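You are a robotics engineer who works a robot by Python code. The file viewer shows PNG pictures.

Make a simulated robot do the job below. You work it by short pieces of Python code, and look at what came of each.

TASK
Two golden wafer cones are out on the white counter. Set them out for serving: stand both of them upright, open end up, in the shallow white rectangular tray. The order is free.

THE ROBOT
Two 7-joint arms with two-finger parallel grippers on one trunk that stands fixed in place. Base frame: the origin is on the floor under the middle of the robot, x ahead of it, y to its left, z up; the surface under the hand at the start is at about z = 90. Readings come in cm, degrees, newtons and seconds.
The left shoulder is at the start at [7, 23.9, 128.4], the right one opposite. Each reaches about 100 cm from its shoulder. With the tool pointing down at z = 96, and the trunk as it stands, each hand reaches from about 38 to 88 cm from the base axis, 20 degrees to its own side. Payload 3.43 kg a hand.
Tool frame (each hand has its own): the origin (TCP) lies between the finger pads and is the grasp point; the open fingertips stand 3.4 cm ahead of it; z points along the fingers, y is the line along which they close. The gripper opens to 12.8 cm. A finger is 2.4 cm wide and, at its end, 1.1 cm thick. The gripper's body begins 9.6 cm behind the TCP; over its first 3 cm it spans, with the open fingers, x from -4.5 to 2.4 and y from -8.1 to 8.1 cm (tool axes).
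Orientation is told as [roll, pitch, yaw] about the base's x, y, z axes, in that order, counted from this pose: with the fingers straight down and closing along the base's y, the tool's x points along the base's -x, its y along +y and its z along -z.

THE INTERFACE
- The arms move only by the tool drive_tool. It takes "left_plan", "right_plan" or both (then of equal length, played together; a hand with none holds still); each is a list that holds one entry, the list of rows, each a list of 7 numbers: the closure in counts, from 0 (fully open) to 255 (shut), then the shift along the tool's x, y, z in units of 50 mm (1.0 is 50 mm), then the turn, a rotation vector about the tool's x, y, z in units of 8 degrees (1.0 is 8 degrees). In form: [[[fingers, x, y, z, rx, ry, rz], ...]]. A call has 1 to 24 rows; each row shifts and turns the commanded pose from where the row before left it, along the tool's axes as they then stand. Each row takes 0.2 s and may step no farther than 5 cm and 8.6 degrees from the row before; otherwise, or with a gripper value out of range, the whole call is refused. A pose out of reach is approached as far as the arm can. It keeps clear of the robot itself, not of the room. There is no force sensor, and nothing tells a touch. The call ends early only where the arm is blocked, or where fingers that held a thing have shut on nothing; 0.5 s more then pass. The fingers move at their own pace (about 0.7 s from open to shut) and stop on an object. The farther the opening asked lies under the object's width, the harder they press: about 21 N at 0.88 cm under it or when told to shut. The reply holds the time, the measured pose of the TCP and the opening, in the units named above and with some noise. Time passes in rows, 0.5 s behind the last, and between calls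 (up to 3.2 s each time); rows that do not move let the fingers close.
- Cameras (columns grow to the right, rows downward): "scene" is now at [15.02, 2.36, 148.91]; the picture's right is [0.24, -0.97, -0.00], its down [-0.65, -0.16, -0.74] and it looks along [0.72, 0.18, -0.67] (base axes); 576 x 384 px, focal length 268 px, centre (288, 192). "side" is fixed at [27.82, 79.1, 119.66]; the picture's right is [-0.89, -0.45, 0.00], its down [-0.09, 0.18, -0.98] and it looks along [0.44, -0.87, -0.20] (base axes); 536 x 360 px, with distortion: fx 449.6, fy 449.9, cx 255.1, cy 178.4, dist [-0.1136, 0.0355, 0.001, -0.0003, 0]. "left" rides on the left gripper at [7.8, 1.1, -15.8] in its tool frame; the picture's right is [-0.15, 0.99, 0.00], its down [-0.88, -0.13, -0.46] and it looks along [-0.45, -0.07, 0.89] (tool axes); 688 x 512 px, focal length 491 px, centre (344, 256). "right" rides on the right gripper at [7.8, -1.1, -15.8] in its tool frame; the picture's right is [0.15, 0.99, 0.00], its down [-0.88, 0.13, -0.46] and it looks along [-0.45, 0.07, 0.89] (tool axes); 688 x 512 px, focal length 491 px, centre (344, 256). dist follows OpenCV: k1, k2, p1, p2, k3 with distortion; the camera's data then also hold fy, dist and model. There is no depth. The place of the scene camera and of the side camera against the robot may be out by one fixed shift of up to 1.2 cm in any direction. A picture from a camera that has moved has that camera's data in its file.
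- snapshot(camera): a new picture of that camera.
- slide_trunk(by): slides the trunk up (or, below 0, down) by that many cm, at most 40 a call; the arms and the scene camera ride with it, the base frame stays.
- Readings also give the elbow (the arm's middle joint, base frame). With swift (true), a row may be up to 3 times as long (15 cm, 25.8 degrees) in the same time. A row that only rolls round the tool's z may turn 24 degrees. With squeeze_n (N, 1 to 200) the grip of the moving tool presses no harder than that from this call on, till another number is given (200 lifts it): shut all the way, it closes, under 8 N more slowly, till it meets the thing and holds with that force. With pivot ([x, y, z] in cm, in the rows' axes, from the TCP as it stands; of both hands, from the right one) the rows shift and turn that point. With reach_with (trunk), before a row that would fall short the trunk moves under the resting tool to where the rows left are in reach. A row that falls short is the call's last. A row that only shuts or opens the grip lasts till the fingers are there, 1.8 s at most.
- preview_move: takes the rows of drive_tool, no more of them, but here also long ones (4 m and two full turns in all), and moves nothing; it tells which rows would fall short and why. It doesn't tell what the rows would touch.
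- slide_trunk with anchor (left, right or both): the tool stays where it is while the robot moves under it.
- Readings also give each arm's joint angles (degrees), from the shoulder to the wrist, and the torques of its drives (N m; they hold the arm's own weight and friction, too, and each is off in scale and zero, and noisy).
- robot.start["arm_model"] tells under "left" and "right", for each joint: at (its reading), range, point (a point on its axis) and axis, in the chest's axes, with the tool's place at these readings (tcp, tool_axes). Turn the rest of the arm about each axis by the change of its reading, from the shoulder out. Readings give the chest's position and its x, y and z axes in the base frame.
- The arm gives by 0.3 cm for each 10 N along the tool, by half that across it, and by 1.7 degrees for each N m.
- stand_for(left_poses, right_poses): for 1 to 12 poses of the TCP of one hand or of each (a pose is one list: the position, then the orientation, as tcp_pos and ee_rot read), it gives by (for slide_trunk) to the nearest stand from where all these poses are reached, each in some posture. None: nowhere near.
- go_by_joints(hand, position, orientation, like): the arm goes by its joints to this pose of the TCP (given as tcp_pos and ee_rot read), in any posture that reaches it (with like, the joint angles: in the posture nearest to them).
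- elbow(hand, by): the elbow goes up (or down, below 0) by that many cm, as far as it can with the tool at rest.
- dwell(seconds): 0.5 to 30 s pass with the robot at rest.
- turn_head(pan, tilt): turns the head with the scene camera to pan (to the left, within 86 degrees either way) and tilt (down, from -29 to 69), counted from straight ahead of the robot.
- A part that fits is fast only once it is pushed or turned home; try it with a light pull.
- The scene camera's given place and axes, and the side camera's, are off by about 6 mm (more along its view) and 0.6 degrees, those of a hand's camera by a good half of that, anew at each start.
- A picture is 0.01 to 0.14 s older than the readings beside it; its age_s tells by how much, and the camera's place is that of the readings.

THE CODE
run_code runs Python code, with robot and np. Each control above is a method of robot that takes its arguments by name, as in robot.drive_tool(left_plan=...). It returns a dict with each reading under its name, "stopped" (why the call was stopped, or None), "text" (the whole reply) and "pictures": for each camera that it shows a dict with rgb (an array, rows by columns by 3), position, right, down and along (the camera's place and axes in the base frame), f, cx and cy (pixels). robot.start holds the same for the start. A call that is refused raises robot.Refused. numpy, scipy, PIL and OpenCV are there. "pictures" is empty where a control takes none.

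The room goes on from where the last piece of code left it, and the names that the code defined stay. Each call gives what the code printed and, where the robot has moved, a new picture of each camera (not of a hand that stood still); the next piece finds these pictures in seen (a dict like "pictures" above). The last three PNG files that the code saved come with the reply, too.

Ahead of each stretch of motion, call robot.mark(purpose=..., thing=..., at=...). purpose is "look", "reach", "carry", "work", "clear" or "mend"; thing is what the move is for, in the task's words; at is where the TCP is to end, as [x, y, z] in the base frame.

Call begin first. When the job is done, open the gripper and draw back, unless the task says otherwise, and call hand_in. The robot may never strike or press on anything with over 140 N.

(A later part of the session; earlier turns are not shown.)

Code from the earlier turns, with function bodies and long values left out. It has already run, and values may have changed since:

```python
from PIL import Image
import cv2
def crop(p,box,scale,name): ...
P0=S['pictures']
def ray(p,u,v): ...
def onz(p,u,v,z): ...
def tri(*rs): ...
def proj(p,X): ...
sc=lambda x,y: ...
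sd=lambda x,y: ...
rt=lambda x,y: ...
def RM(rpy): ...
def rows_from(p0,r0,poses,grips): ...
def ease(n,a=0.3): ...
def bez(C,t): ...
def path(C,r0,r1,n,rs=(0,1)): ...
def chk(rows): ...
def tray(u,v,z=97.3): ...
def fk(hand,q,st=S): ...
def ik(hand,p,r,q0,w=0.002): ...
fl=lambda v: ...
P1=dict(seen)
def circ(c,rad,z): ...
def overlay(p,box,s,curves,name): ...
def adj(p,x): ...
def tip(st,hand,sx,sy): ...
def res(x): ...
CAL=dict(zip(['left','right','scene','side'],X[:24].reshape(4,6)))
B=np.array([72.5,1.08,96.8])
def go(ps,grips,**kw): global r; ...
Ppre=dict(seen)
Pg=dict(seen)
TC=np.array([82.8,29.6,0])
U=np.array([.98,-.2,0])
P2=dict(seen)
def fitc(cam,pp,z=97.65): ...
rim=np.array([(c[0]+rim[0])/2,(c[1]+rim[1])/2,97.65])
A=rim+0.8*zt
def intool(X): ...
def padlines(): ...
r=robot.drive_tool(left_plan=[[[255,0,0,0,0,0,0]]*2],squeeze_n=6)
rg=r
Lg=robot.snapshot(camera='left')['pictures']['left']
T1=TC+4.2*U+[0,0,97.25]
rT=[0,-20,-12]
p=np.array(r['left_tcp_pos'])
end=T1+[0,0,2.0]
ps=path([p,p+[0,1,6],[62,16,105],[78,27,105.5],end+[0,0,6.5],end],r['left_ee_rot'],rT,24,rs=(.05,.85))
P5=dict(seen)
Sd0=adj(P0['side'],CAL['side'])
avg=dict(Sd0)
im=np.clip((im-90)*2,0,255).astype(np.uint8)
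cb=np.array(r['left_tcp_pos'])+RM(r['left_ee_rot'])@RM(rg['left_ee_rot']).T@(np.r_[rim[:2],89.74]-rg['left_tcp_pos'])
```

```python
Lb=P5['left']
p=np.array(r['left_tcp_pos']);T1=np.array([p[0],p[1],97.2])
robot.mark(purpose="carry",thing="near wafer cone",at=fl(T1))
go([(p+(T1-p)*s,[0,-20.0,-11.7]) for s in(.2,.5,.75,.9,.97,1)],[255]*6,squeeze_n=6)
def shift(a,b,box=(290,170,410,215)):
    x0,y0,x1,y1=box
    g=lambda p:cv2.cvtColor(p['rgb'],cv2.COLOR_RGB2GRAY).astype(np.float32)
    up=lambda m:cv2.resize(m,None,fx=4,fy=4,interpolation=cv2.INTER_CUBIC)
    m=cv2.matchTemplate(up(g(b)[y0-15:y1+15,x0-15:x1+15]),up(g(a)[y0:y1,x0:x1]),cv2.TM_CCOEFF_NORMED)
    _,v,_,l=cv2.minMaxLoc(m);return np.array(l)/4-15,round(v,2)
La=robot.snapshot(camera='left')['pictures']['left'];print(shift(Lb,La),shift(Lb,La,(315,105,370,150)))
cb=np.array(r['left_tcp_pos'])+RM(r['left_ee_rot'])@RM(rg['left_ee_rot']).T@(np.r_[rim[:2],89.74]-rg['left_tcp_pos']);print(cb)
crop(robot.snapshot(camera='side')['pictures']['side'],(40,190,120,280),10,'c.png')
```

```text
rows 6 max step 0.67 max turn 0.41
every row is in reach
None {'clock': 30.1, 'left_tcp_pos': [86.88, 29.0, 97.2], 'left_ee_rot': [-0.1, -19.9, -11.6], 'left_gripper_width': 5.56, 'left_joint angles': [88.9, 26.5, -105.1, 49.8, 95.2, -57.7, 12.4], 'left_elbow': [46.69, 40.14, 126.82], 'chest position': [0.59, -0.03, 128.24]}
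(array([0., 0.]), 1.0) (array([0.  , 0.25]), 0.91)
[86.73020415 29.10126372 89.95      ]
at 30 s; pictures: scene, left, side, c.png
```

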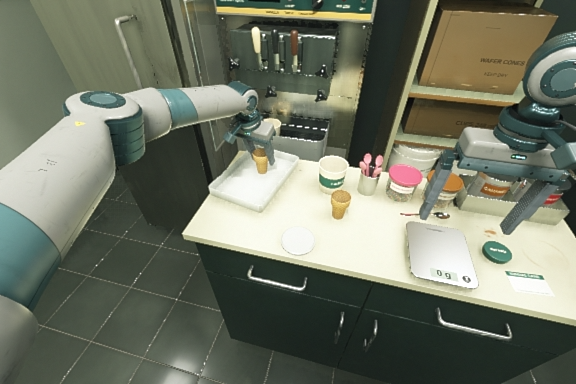

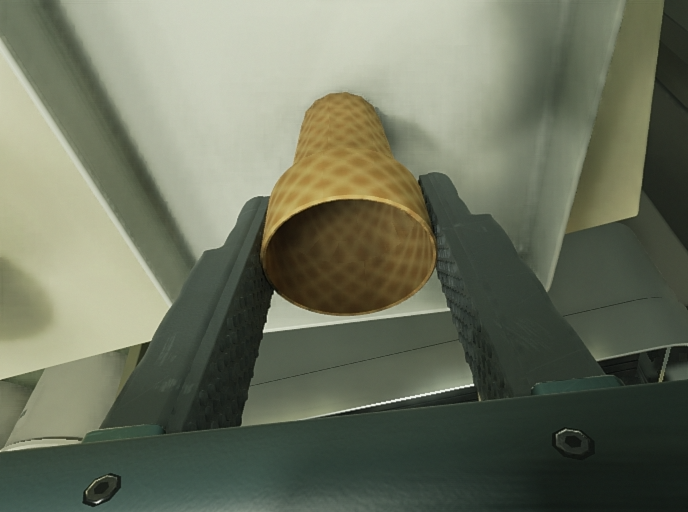

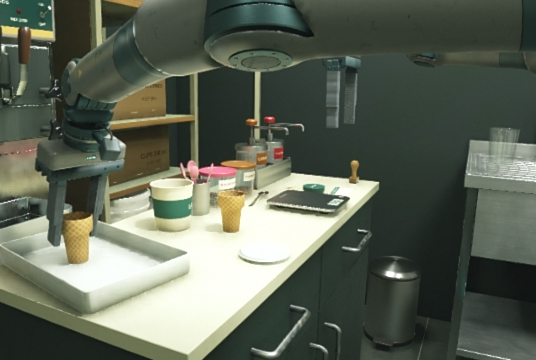

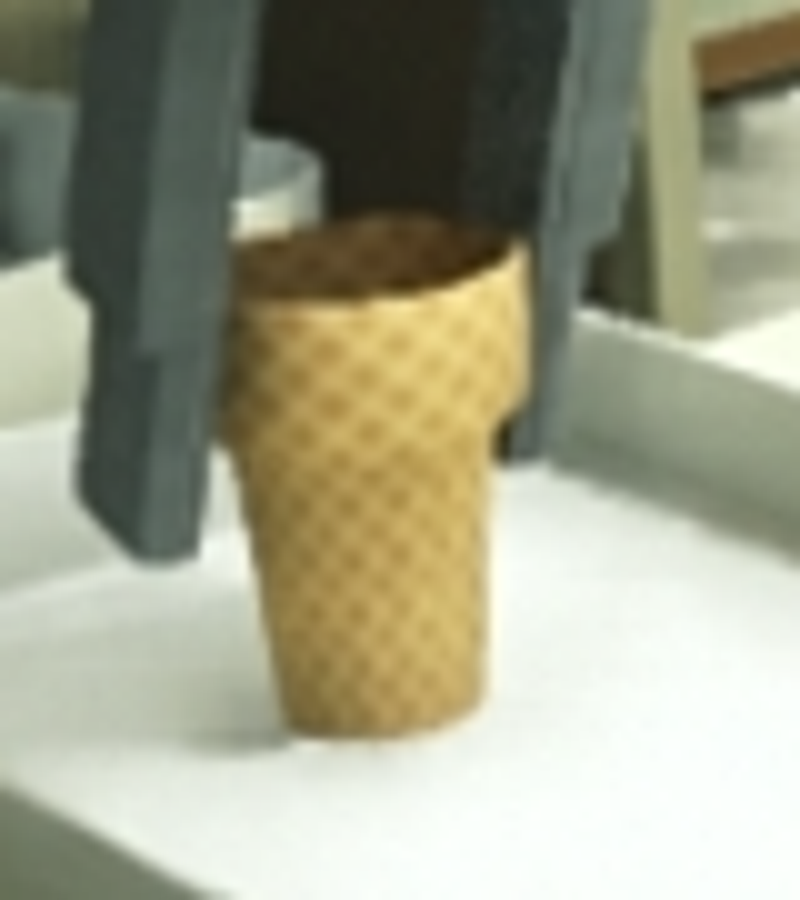

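```python
p=np.array(r['left_tcp_pos']);T1=p-[0,0,0.22]
robot.mark(purpose="carry",thing="near wafer cone",at=fl(T1))
go([(p+(T1-p)*s,r['left_ee_rot']) for s in(.6,1)],[255]*2,squeeze_n=6)
Lc=robot.snapshot(camera='left')['pictures']['left'];print(shift(Lb,Lc),shift(Lb,Lc,(315,105,370,150)))
robot.mark(purpose="clear",thing="near wafer cone",at=fl(T1))
r=robot.drive_tool(left_plan=[[[95,0,0,0,0,0,0]]])
print(r['clock'],r['left_gripper_width'],r['left_tcp_pos'],r['left_ee_rot'],r['stopped'])
Ld=robot.snapshot(camera='left')['pictures']['left'];print(shift(Lb,Ld),shift(Lb,Ld,(315,105,370,150)))
crop(robot.snapshot(camera='side')['pictures']['side'],(40,190,120,280),10,'c.png')
```

```text
rows 2 max step 0.13 max turn 0.0
every row is in reach
None {'clock': 30.5, 'left_tcp_pos': [86.93, 29.03, 97.17], 'left_ee_rot': [-0.1, -19.9, -11.5], 'left_gripper_width': 5.55, 'left_joint angles': [88.7, 26.3, -105.0, 49.3, 95.3, -57.7, 12.1], 'left_elbow': [46.67, 40.11, 126.41], 'chest position': [0.51, 0.03, 128.25]}
(array([0.5, 0.5]), 1.0) (array([-0.75,  0.  ]), 0.92)
31.3 8.05 [86.91, 28.78, 96.97] [-0.3, -19.7, -12.0] None
(array([3.  , 8.25]), 0.99) (array([1.  , 5.25]), 0.92)
at 31 s; pictures: scene, left, side, c.png
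```

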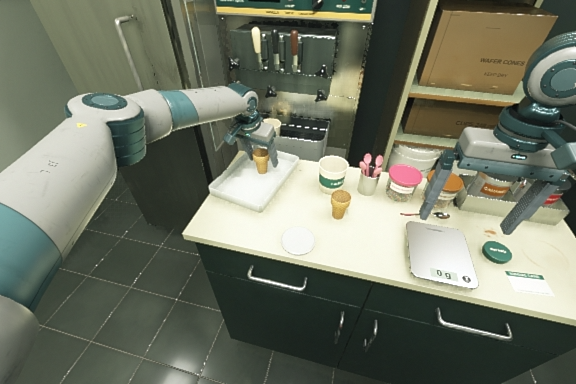

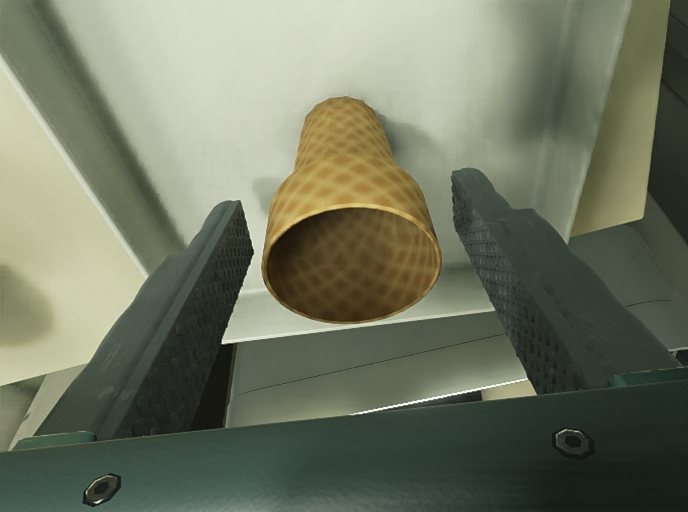

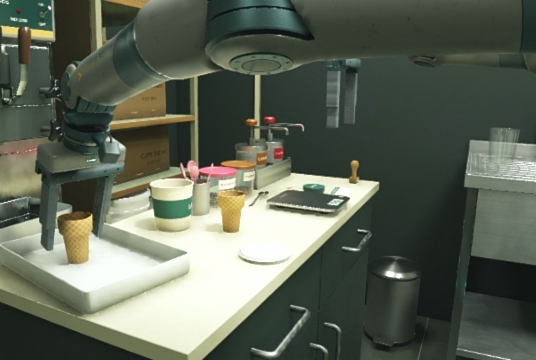

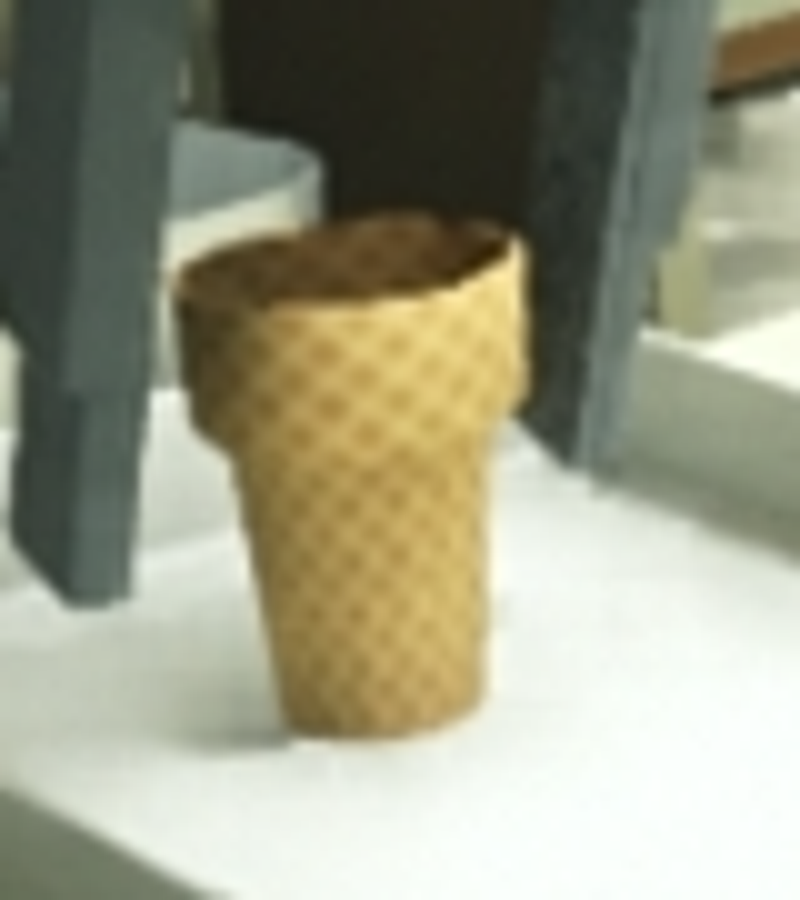

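```python
rB=[0,-20,-15];zt=RM(rB)[:,2]
rimB=np.array([72.55,1.08,97.65]);B=rimB+0.8*zt;pre=B-7*zt
p=np.array(r['left_tcp_pos']);z0=RM(r['left_ee_rot'])[:,2]
C=[p,p-7*z0,p-11*z0,p-13*z0,[74,15,108],pre-6*zt,pre]
ps=path(C,r['left_ee_rot'],rB,17,rs=(.25,.9))
for q_,r_ in ps: print(q_.round(1),intool(q_))
robot.mark(purpose="reach",thing="second wafer cone",at=fl(B))
go(ps,[95]*17)
```

```text
[86.8 28.8 97.3] [ 0.  -0.  -0.3]
[86.4 28.9 98.3] [ 0.   -0.   -1.44]
[ 85.8  29.  100.2] [ 0.   -0.01 -3.47]
[ 84.8  29.1 102.8] [ 0.06 -0.2  -6.21]
[ 83.3  28.3 105.4] [ 0.42 -1.32 -9.1 ]
[ 81.4  26.1 106.9] [  1.18  -3.83 -10.99]
[ 79.7  23.4 107.6] [  2.03  -6.79 -12.01]
[ 78.   20.6 107.9] [  2.89  -9.87 -12.63]
[ 76.5  17.8 108. ] [  3.73 -12.99 -13.03]
[ 75.   14.9 108. ] [  4.55 -16.13 -13.27]
[ 73.6  12.  107.8] [  5.33 -19.28 -13.35]
[ 72.3   9.  107.5] [  6.07 -22.45 -13.26]
[ 71.1   6.1 106.9] [  6.75 -25.52 -12.88]
[ 70.4   3.6 106. ] [  7.27 -28.09 -12.09]
[ 70.2   2.1 104.8] [  7.55 -29.63 -10.84]
[ 70.4   1.7 103.8] [  7.6  -30.    -9.78]
[ 70.5   1.6 103.5] [  7.6  -30.02  -9.48]
rows 17 max step 3.25 max turn 0.35
every row is in reach
None {'clock': 35.2, 'left_tcp_pos': [70.55, 1.65, 103.28], 'left_ee_rot': [0.6, -20.1, -14.8], 'left_gripper_width': 8.05, 'left_joint angles': [101.1, 16.3, -110.8, 90.7, 81.6, -62.7, 63.5], 'left_elbow': [48.37, 33.07, 135.21], 'chest position': [0.64, -0.13, 128.17]}
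at 35 s; pictures: scene, left, side
```

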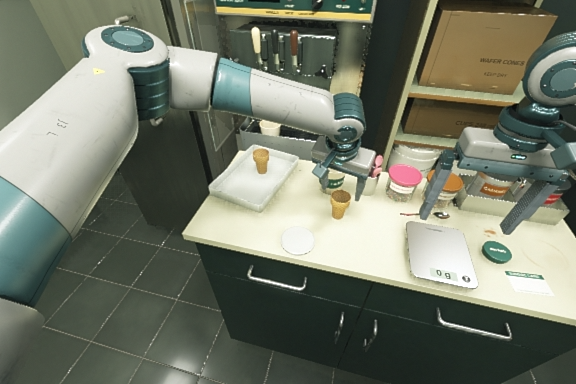

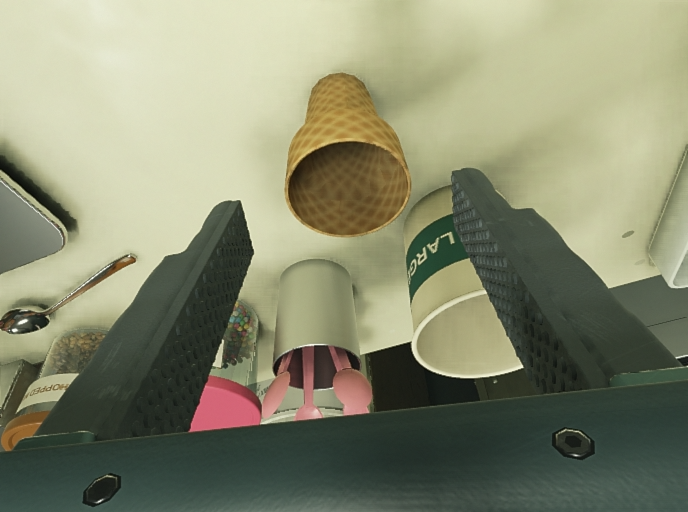

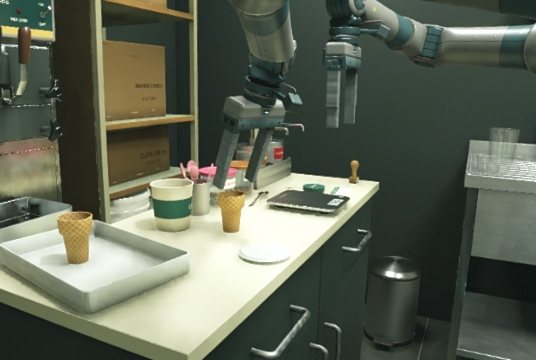

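```python
L6=adj(seen['left'],CAL['left'])
c=fitc(L6,[(286,189),(348,140.5),(409.5,185),(346,235.5)]);print(c)
rimB=np.array([(c[0]+rimB[0])/2,(c[1]+rimB[1])/2,97.65]);B=rimB+0.8*zt;print(B)
robot.mark(purpose="reach",thing="second wafer cone",at=fl(B))
go(path([r['left_tcp_pos'],B],r['left_ee_rot'],rB,6),[95,95,100,105,110,115])
d=intool(rimB);print(d)
if abs(d[0])<.35 and abs(d[1])<.3:
    r=robot.drive_tool(left_plan=[[[255,0,0,0,0,0,0]]*2],squeeze_n=6)
    print(r['clock'],r['left_gripper_width'],r['left_tcp_pos'],r['left_ee_rot'],r['stopped'],intool(rimB))
```

```text
[72.68260998  1.02812656  2.69504008]
[72.88059786  0.98324622 96.8982459 ]
rows 6 max step 1.52 max turn 0.16
every row is in reach
None {'clock': 36.9, 'left_tcp_pos': [72.87, 0.96, 96.82], 'left_ee_rot': [-0.2, -20.0, -15.1], 'left_gripper_width': 7.17, 'left_joint angles': [95.5, 13.7, -112.8, 83.4, 79.7, -57.8, 60.3], 'left_elbow': [49.28, 31.04, 130.69], 'chest position': [0.52, -0.14, 128.13]}
[-0.03  0.02 -0.87]
38.6 5.54 [72.88, 0.91, 96.77] [-0.2, -19.7, -15.0] None [-0.02  0.07 -0.93]
at 39 s; pictures: scene, left, side
```

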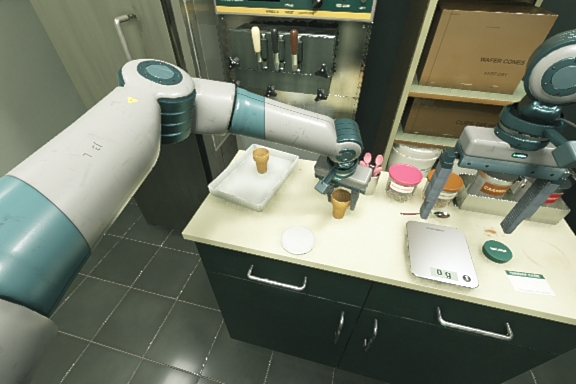

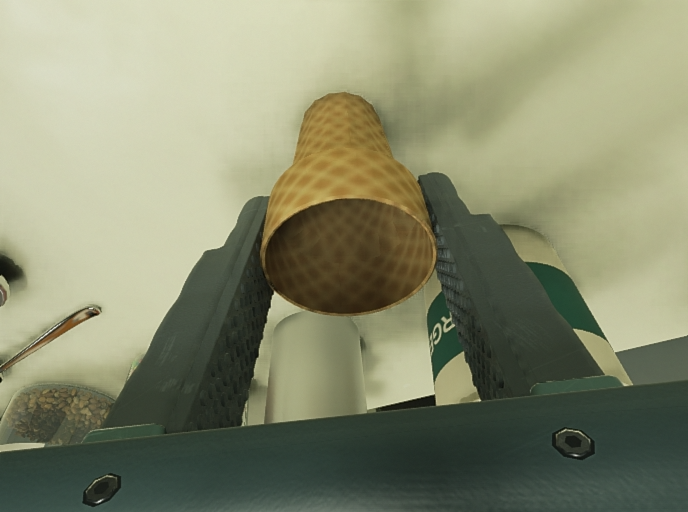

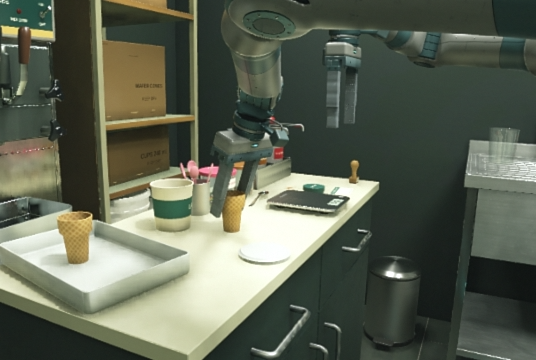

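```python
Lb2=seen['left'];print(shift(Lb,Lb2))
T2=TC-4.8*U+[0,0,97.12]
p=np.array(r['left_tcp_pos']);end=T2+[0,0,0.8]
rT2=[r['left_ee_rot'][0],-19.85,-12]
ps=path([p,p+[0,0,9],[72.5,9,106],[76,24,106],end+[0,0,9],end],r['left_ee_rot'],rT2,23,rs=(.05,.85))
for q_,r_ in ps[::2]: print(q_.round(1))
robot.mark(purpose="carry",thing="second wafer cone",at=fl(T2))
go(ps,[255]*23,squeeze_n=6)
if r['stopped'] is None:
    Le=robot.snapshot(camera='left')['pictures']['left'];sh=shift(Lb2,Le);print(sh)
    if np.abs(sh[0]).max()<2:
        p=np.array(r['left_tcp_pos']);T2=np.array([p[0],p[1],97.1])
        go([(p+(T2-p)*s,rT2) for s in(.4,.75,.93,1)],[255]*4,squeeze_n=6)
        Le=robot.snapshot(camera='left')['pictures']['left'];print(shift(Lb2,Le),shift(Lb2,Le,(315,105,370,150)))
crop(robot.snapshot(camera='side')['pictures']['side'],(40,190,160,295),8,'c.png')
```

```text
(array([-0.25, -0.5 ]), 0.97)
[72.9  0.9 96.9]
[72.9  1.  98.5]
[ 72.9   2.3 101.5]
[ 73.2   5.9 103.9]
[ 73.7  10.2 105. ]
[ 74.4  14.6 105.5]
[ 75.3  19.1 105.6]
[ 76.2  23.5 105.2]
[ 77.3  27.6 103.9]
[ 78.   30.1 101. ]
[78.1 30.5 98.6]
[78.1 30.6 97.9]
rows 23 max step 2.26 max turn 0.22
every row is in reach
None {'clock': 44.3, 'left_tcp_pos': [78.21, 30.69, 98.08], 'left_ee_rot': [-0.2, -20.1, -12.2], 'left_gripper_width': 5.54, 'left_joint angles': [94.5, 39.9, -111.0, 78.3, 87.4, -54.7, 28.9], 'left_elbow': [41.67, 48.96, 130.03], 'chest position': [0.51, 0.08, 128.4]}
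(array([0.  , 0.25]), 0.97)
rows 4 max step 0.39 max turn 0.32
every row is in reach
None {'clock': 45.2, 'left_tcp_pos': [78.11, 30.54, 97.2], 'left_ee_rot': [-0.6, -19.8, -11.9], 'left_gripper_width': 5.54, 'left_joint angles': [94.4, 39.4, -112.2, 77.6, 88.2, -53.8, 28.6], 'left_elbow': [41.85, 48.67, 129.81], 'chest position': [0.56, -0.05, 128.4]}
(array([-0.25,  0.25]), 0.97) (array([0.  , 0.25]), 0.91)
at 45 s; pictures: scene, left, side, c.png
```

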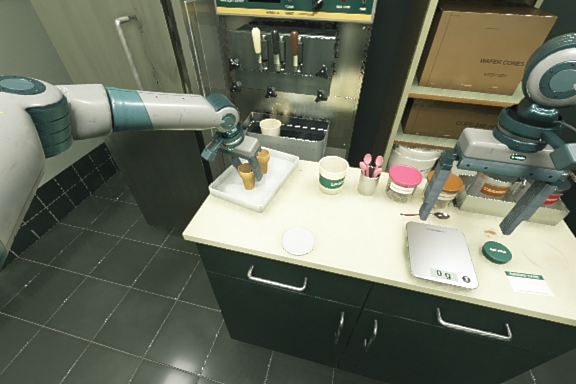

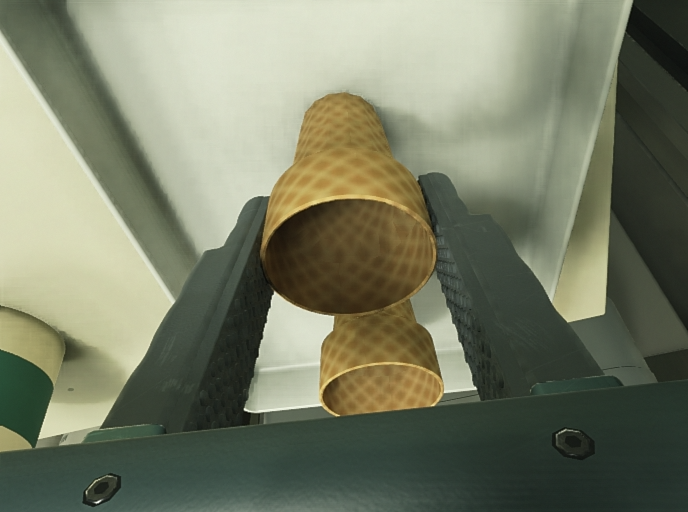

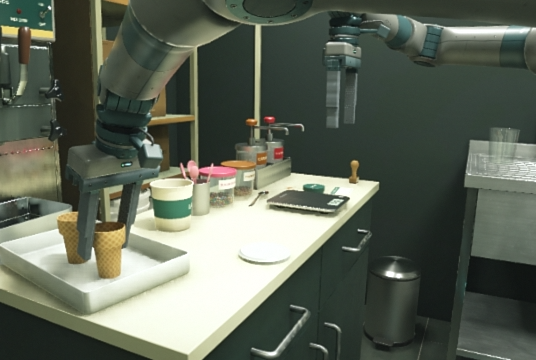

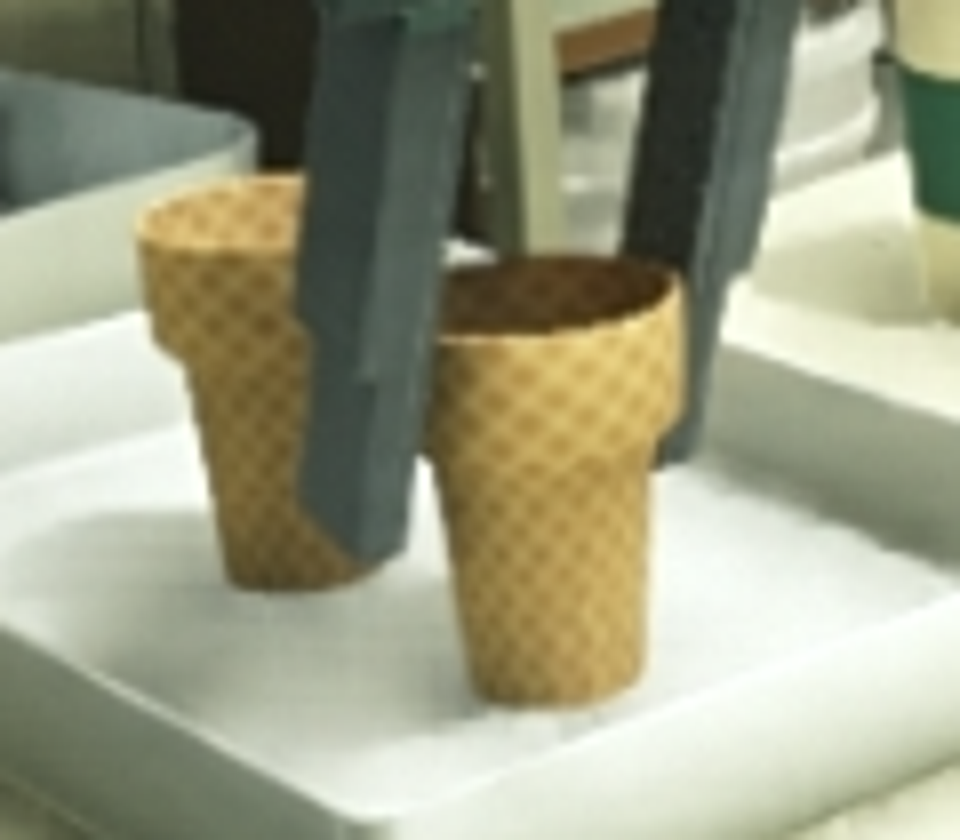

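```python
p=np.array(r['left_tcp_pos']);z0=RM(r['left_ee_rot'])[:,2]
end=p-18*z0+np.array([-6,1.3,0])
robot.mark(purpose="clear",thing="second wafer cone",at=fl(end))
r=robot.drive_tool(left_plan=[[[95,0,0,0,0,0,0]]])
print(r['left_gripper_width'],r['left_tcp_pos'])
Lf=robot.snapshot(camera='left')['pictures']['left'];sh=shift(Lb2,Lf);print(sh)
if r['left_gripper_width']>7.5 and sh[1]>0.85:
    p=np.array(r['left_tcp_pos'])
    go(path([p,p-8*z0,p-14*z0,end],r['left_ee_rot'],[0,-20,-12],10),[95,95,95,95,70,40,10,0,0,0])
crop(robot.snapshot(camera='side')['pictures']['side'],(0,150,330,330),4,'b.png')
crop(robot.snapshot(camera='scene')['pictures']['scene'],(190,130,430,280),5,'a.png')
```

```text
8.03 [78.2, 30.59, 97.14]
(array([-0.25,  4.  ]), 0.96)
rows 10 max step 2.88 max turn 0.08
every row is in reach
None {'clock': 48.3, 'left_tcp_pos': [66.14, 33.2, 114.11], 'left_ee_rot': [0.2, -20.1, -12.1], 'left_gripper_width': 12.8, 'left_joint angles': [113.7, 54.8, -110.4, 104.6, 90.4, -69.7, 37.5], 'left_elbow': [32.38, 57.27, 138.08], 'chest position': [0.48, -0.0, 128.27]}
at 48 s; pictures: scene, left, side, b.png, a.png
```

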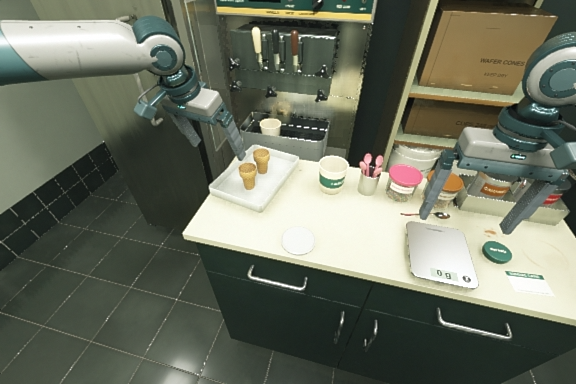

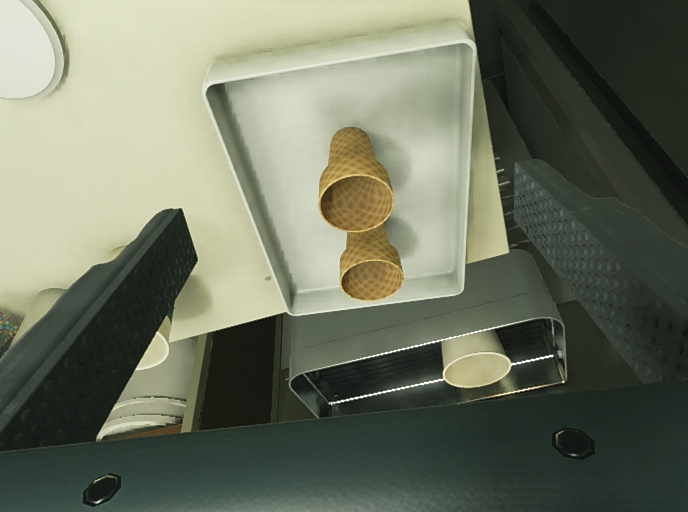

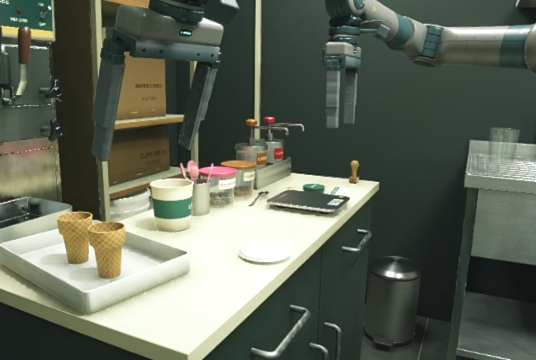

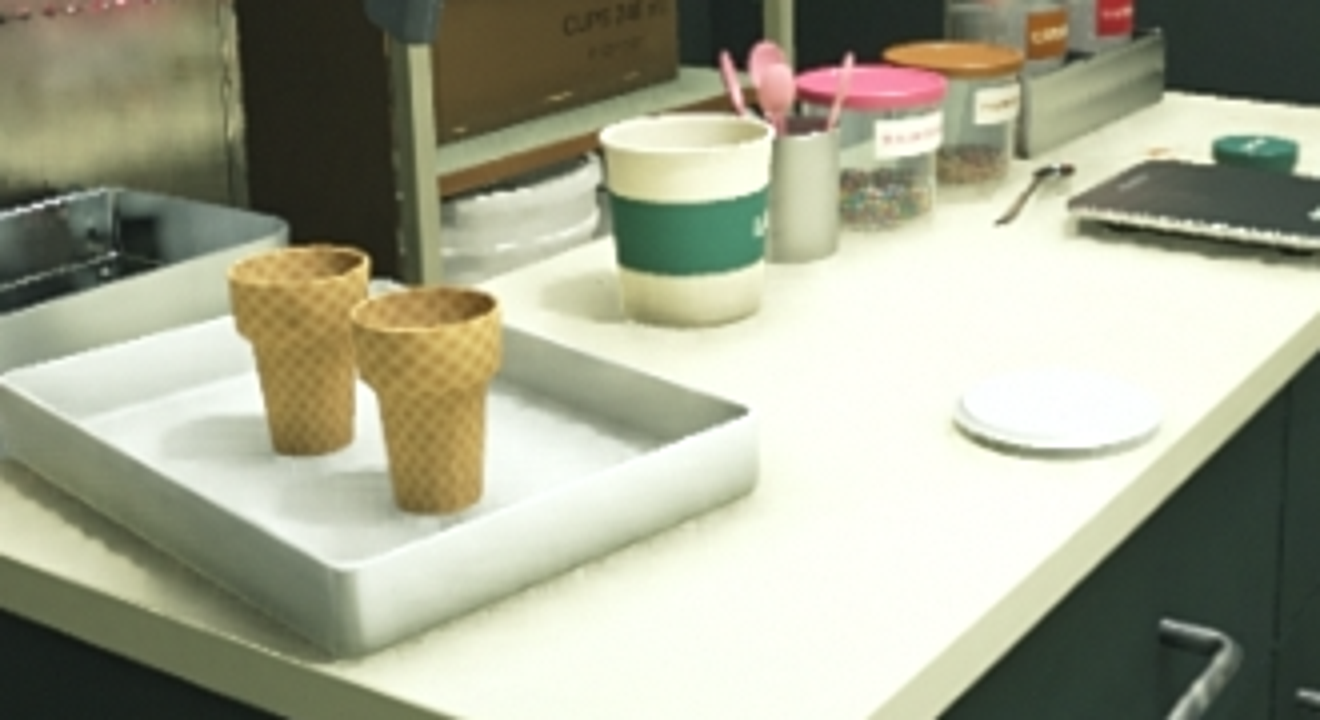

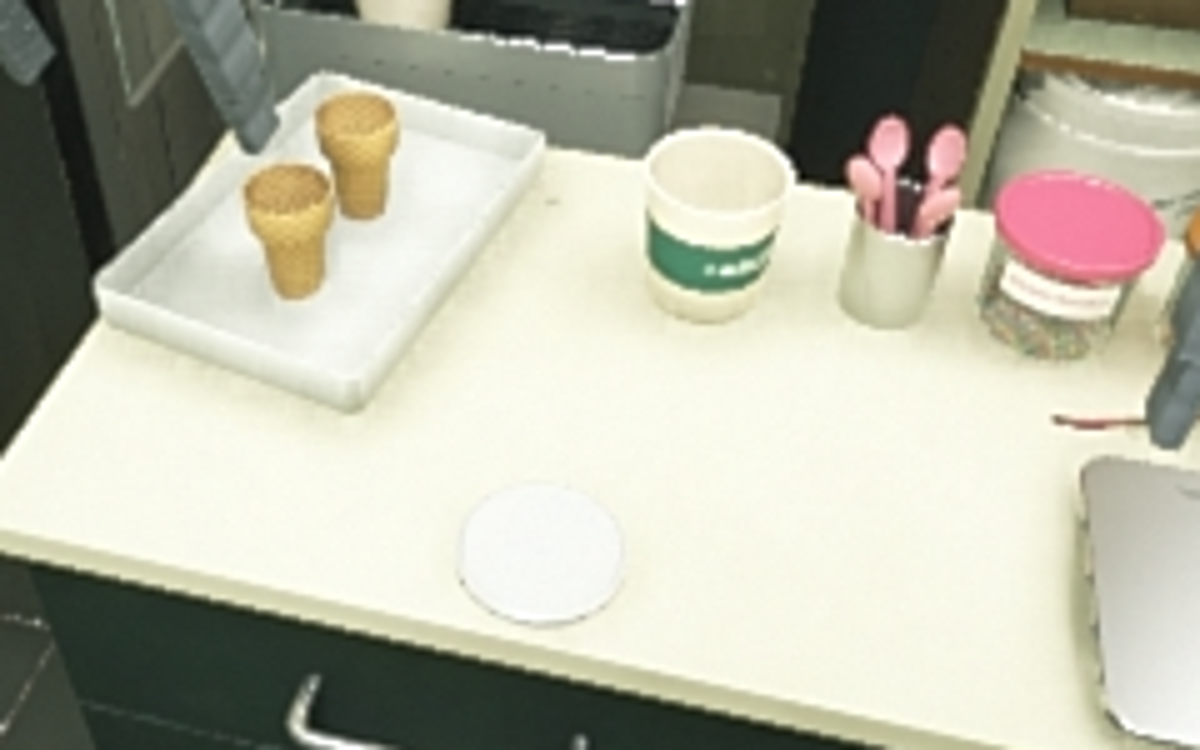

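Request:
hand_in()

```text
Handed in.
```

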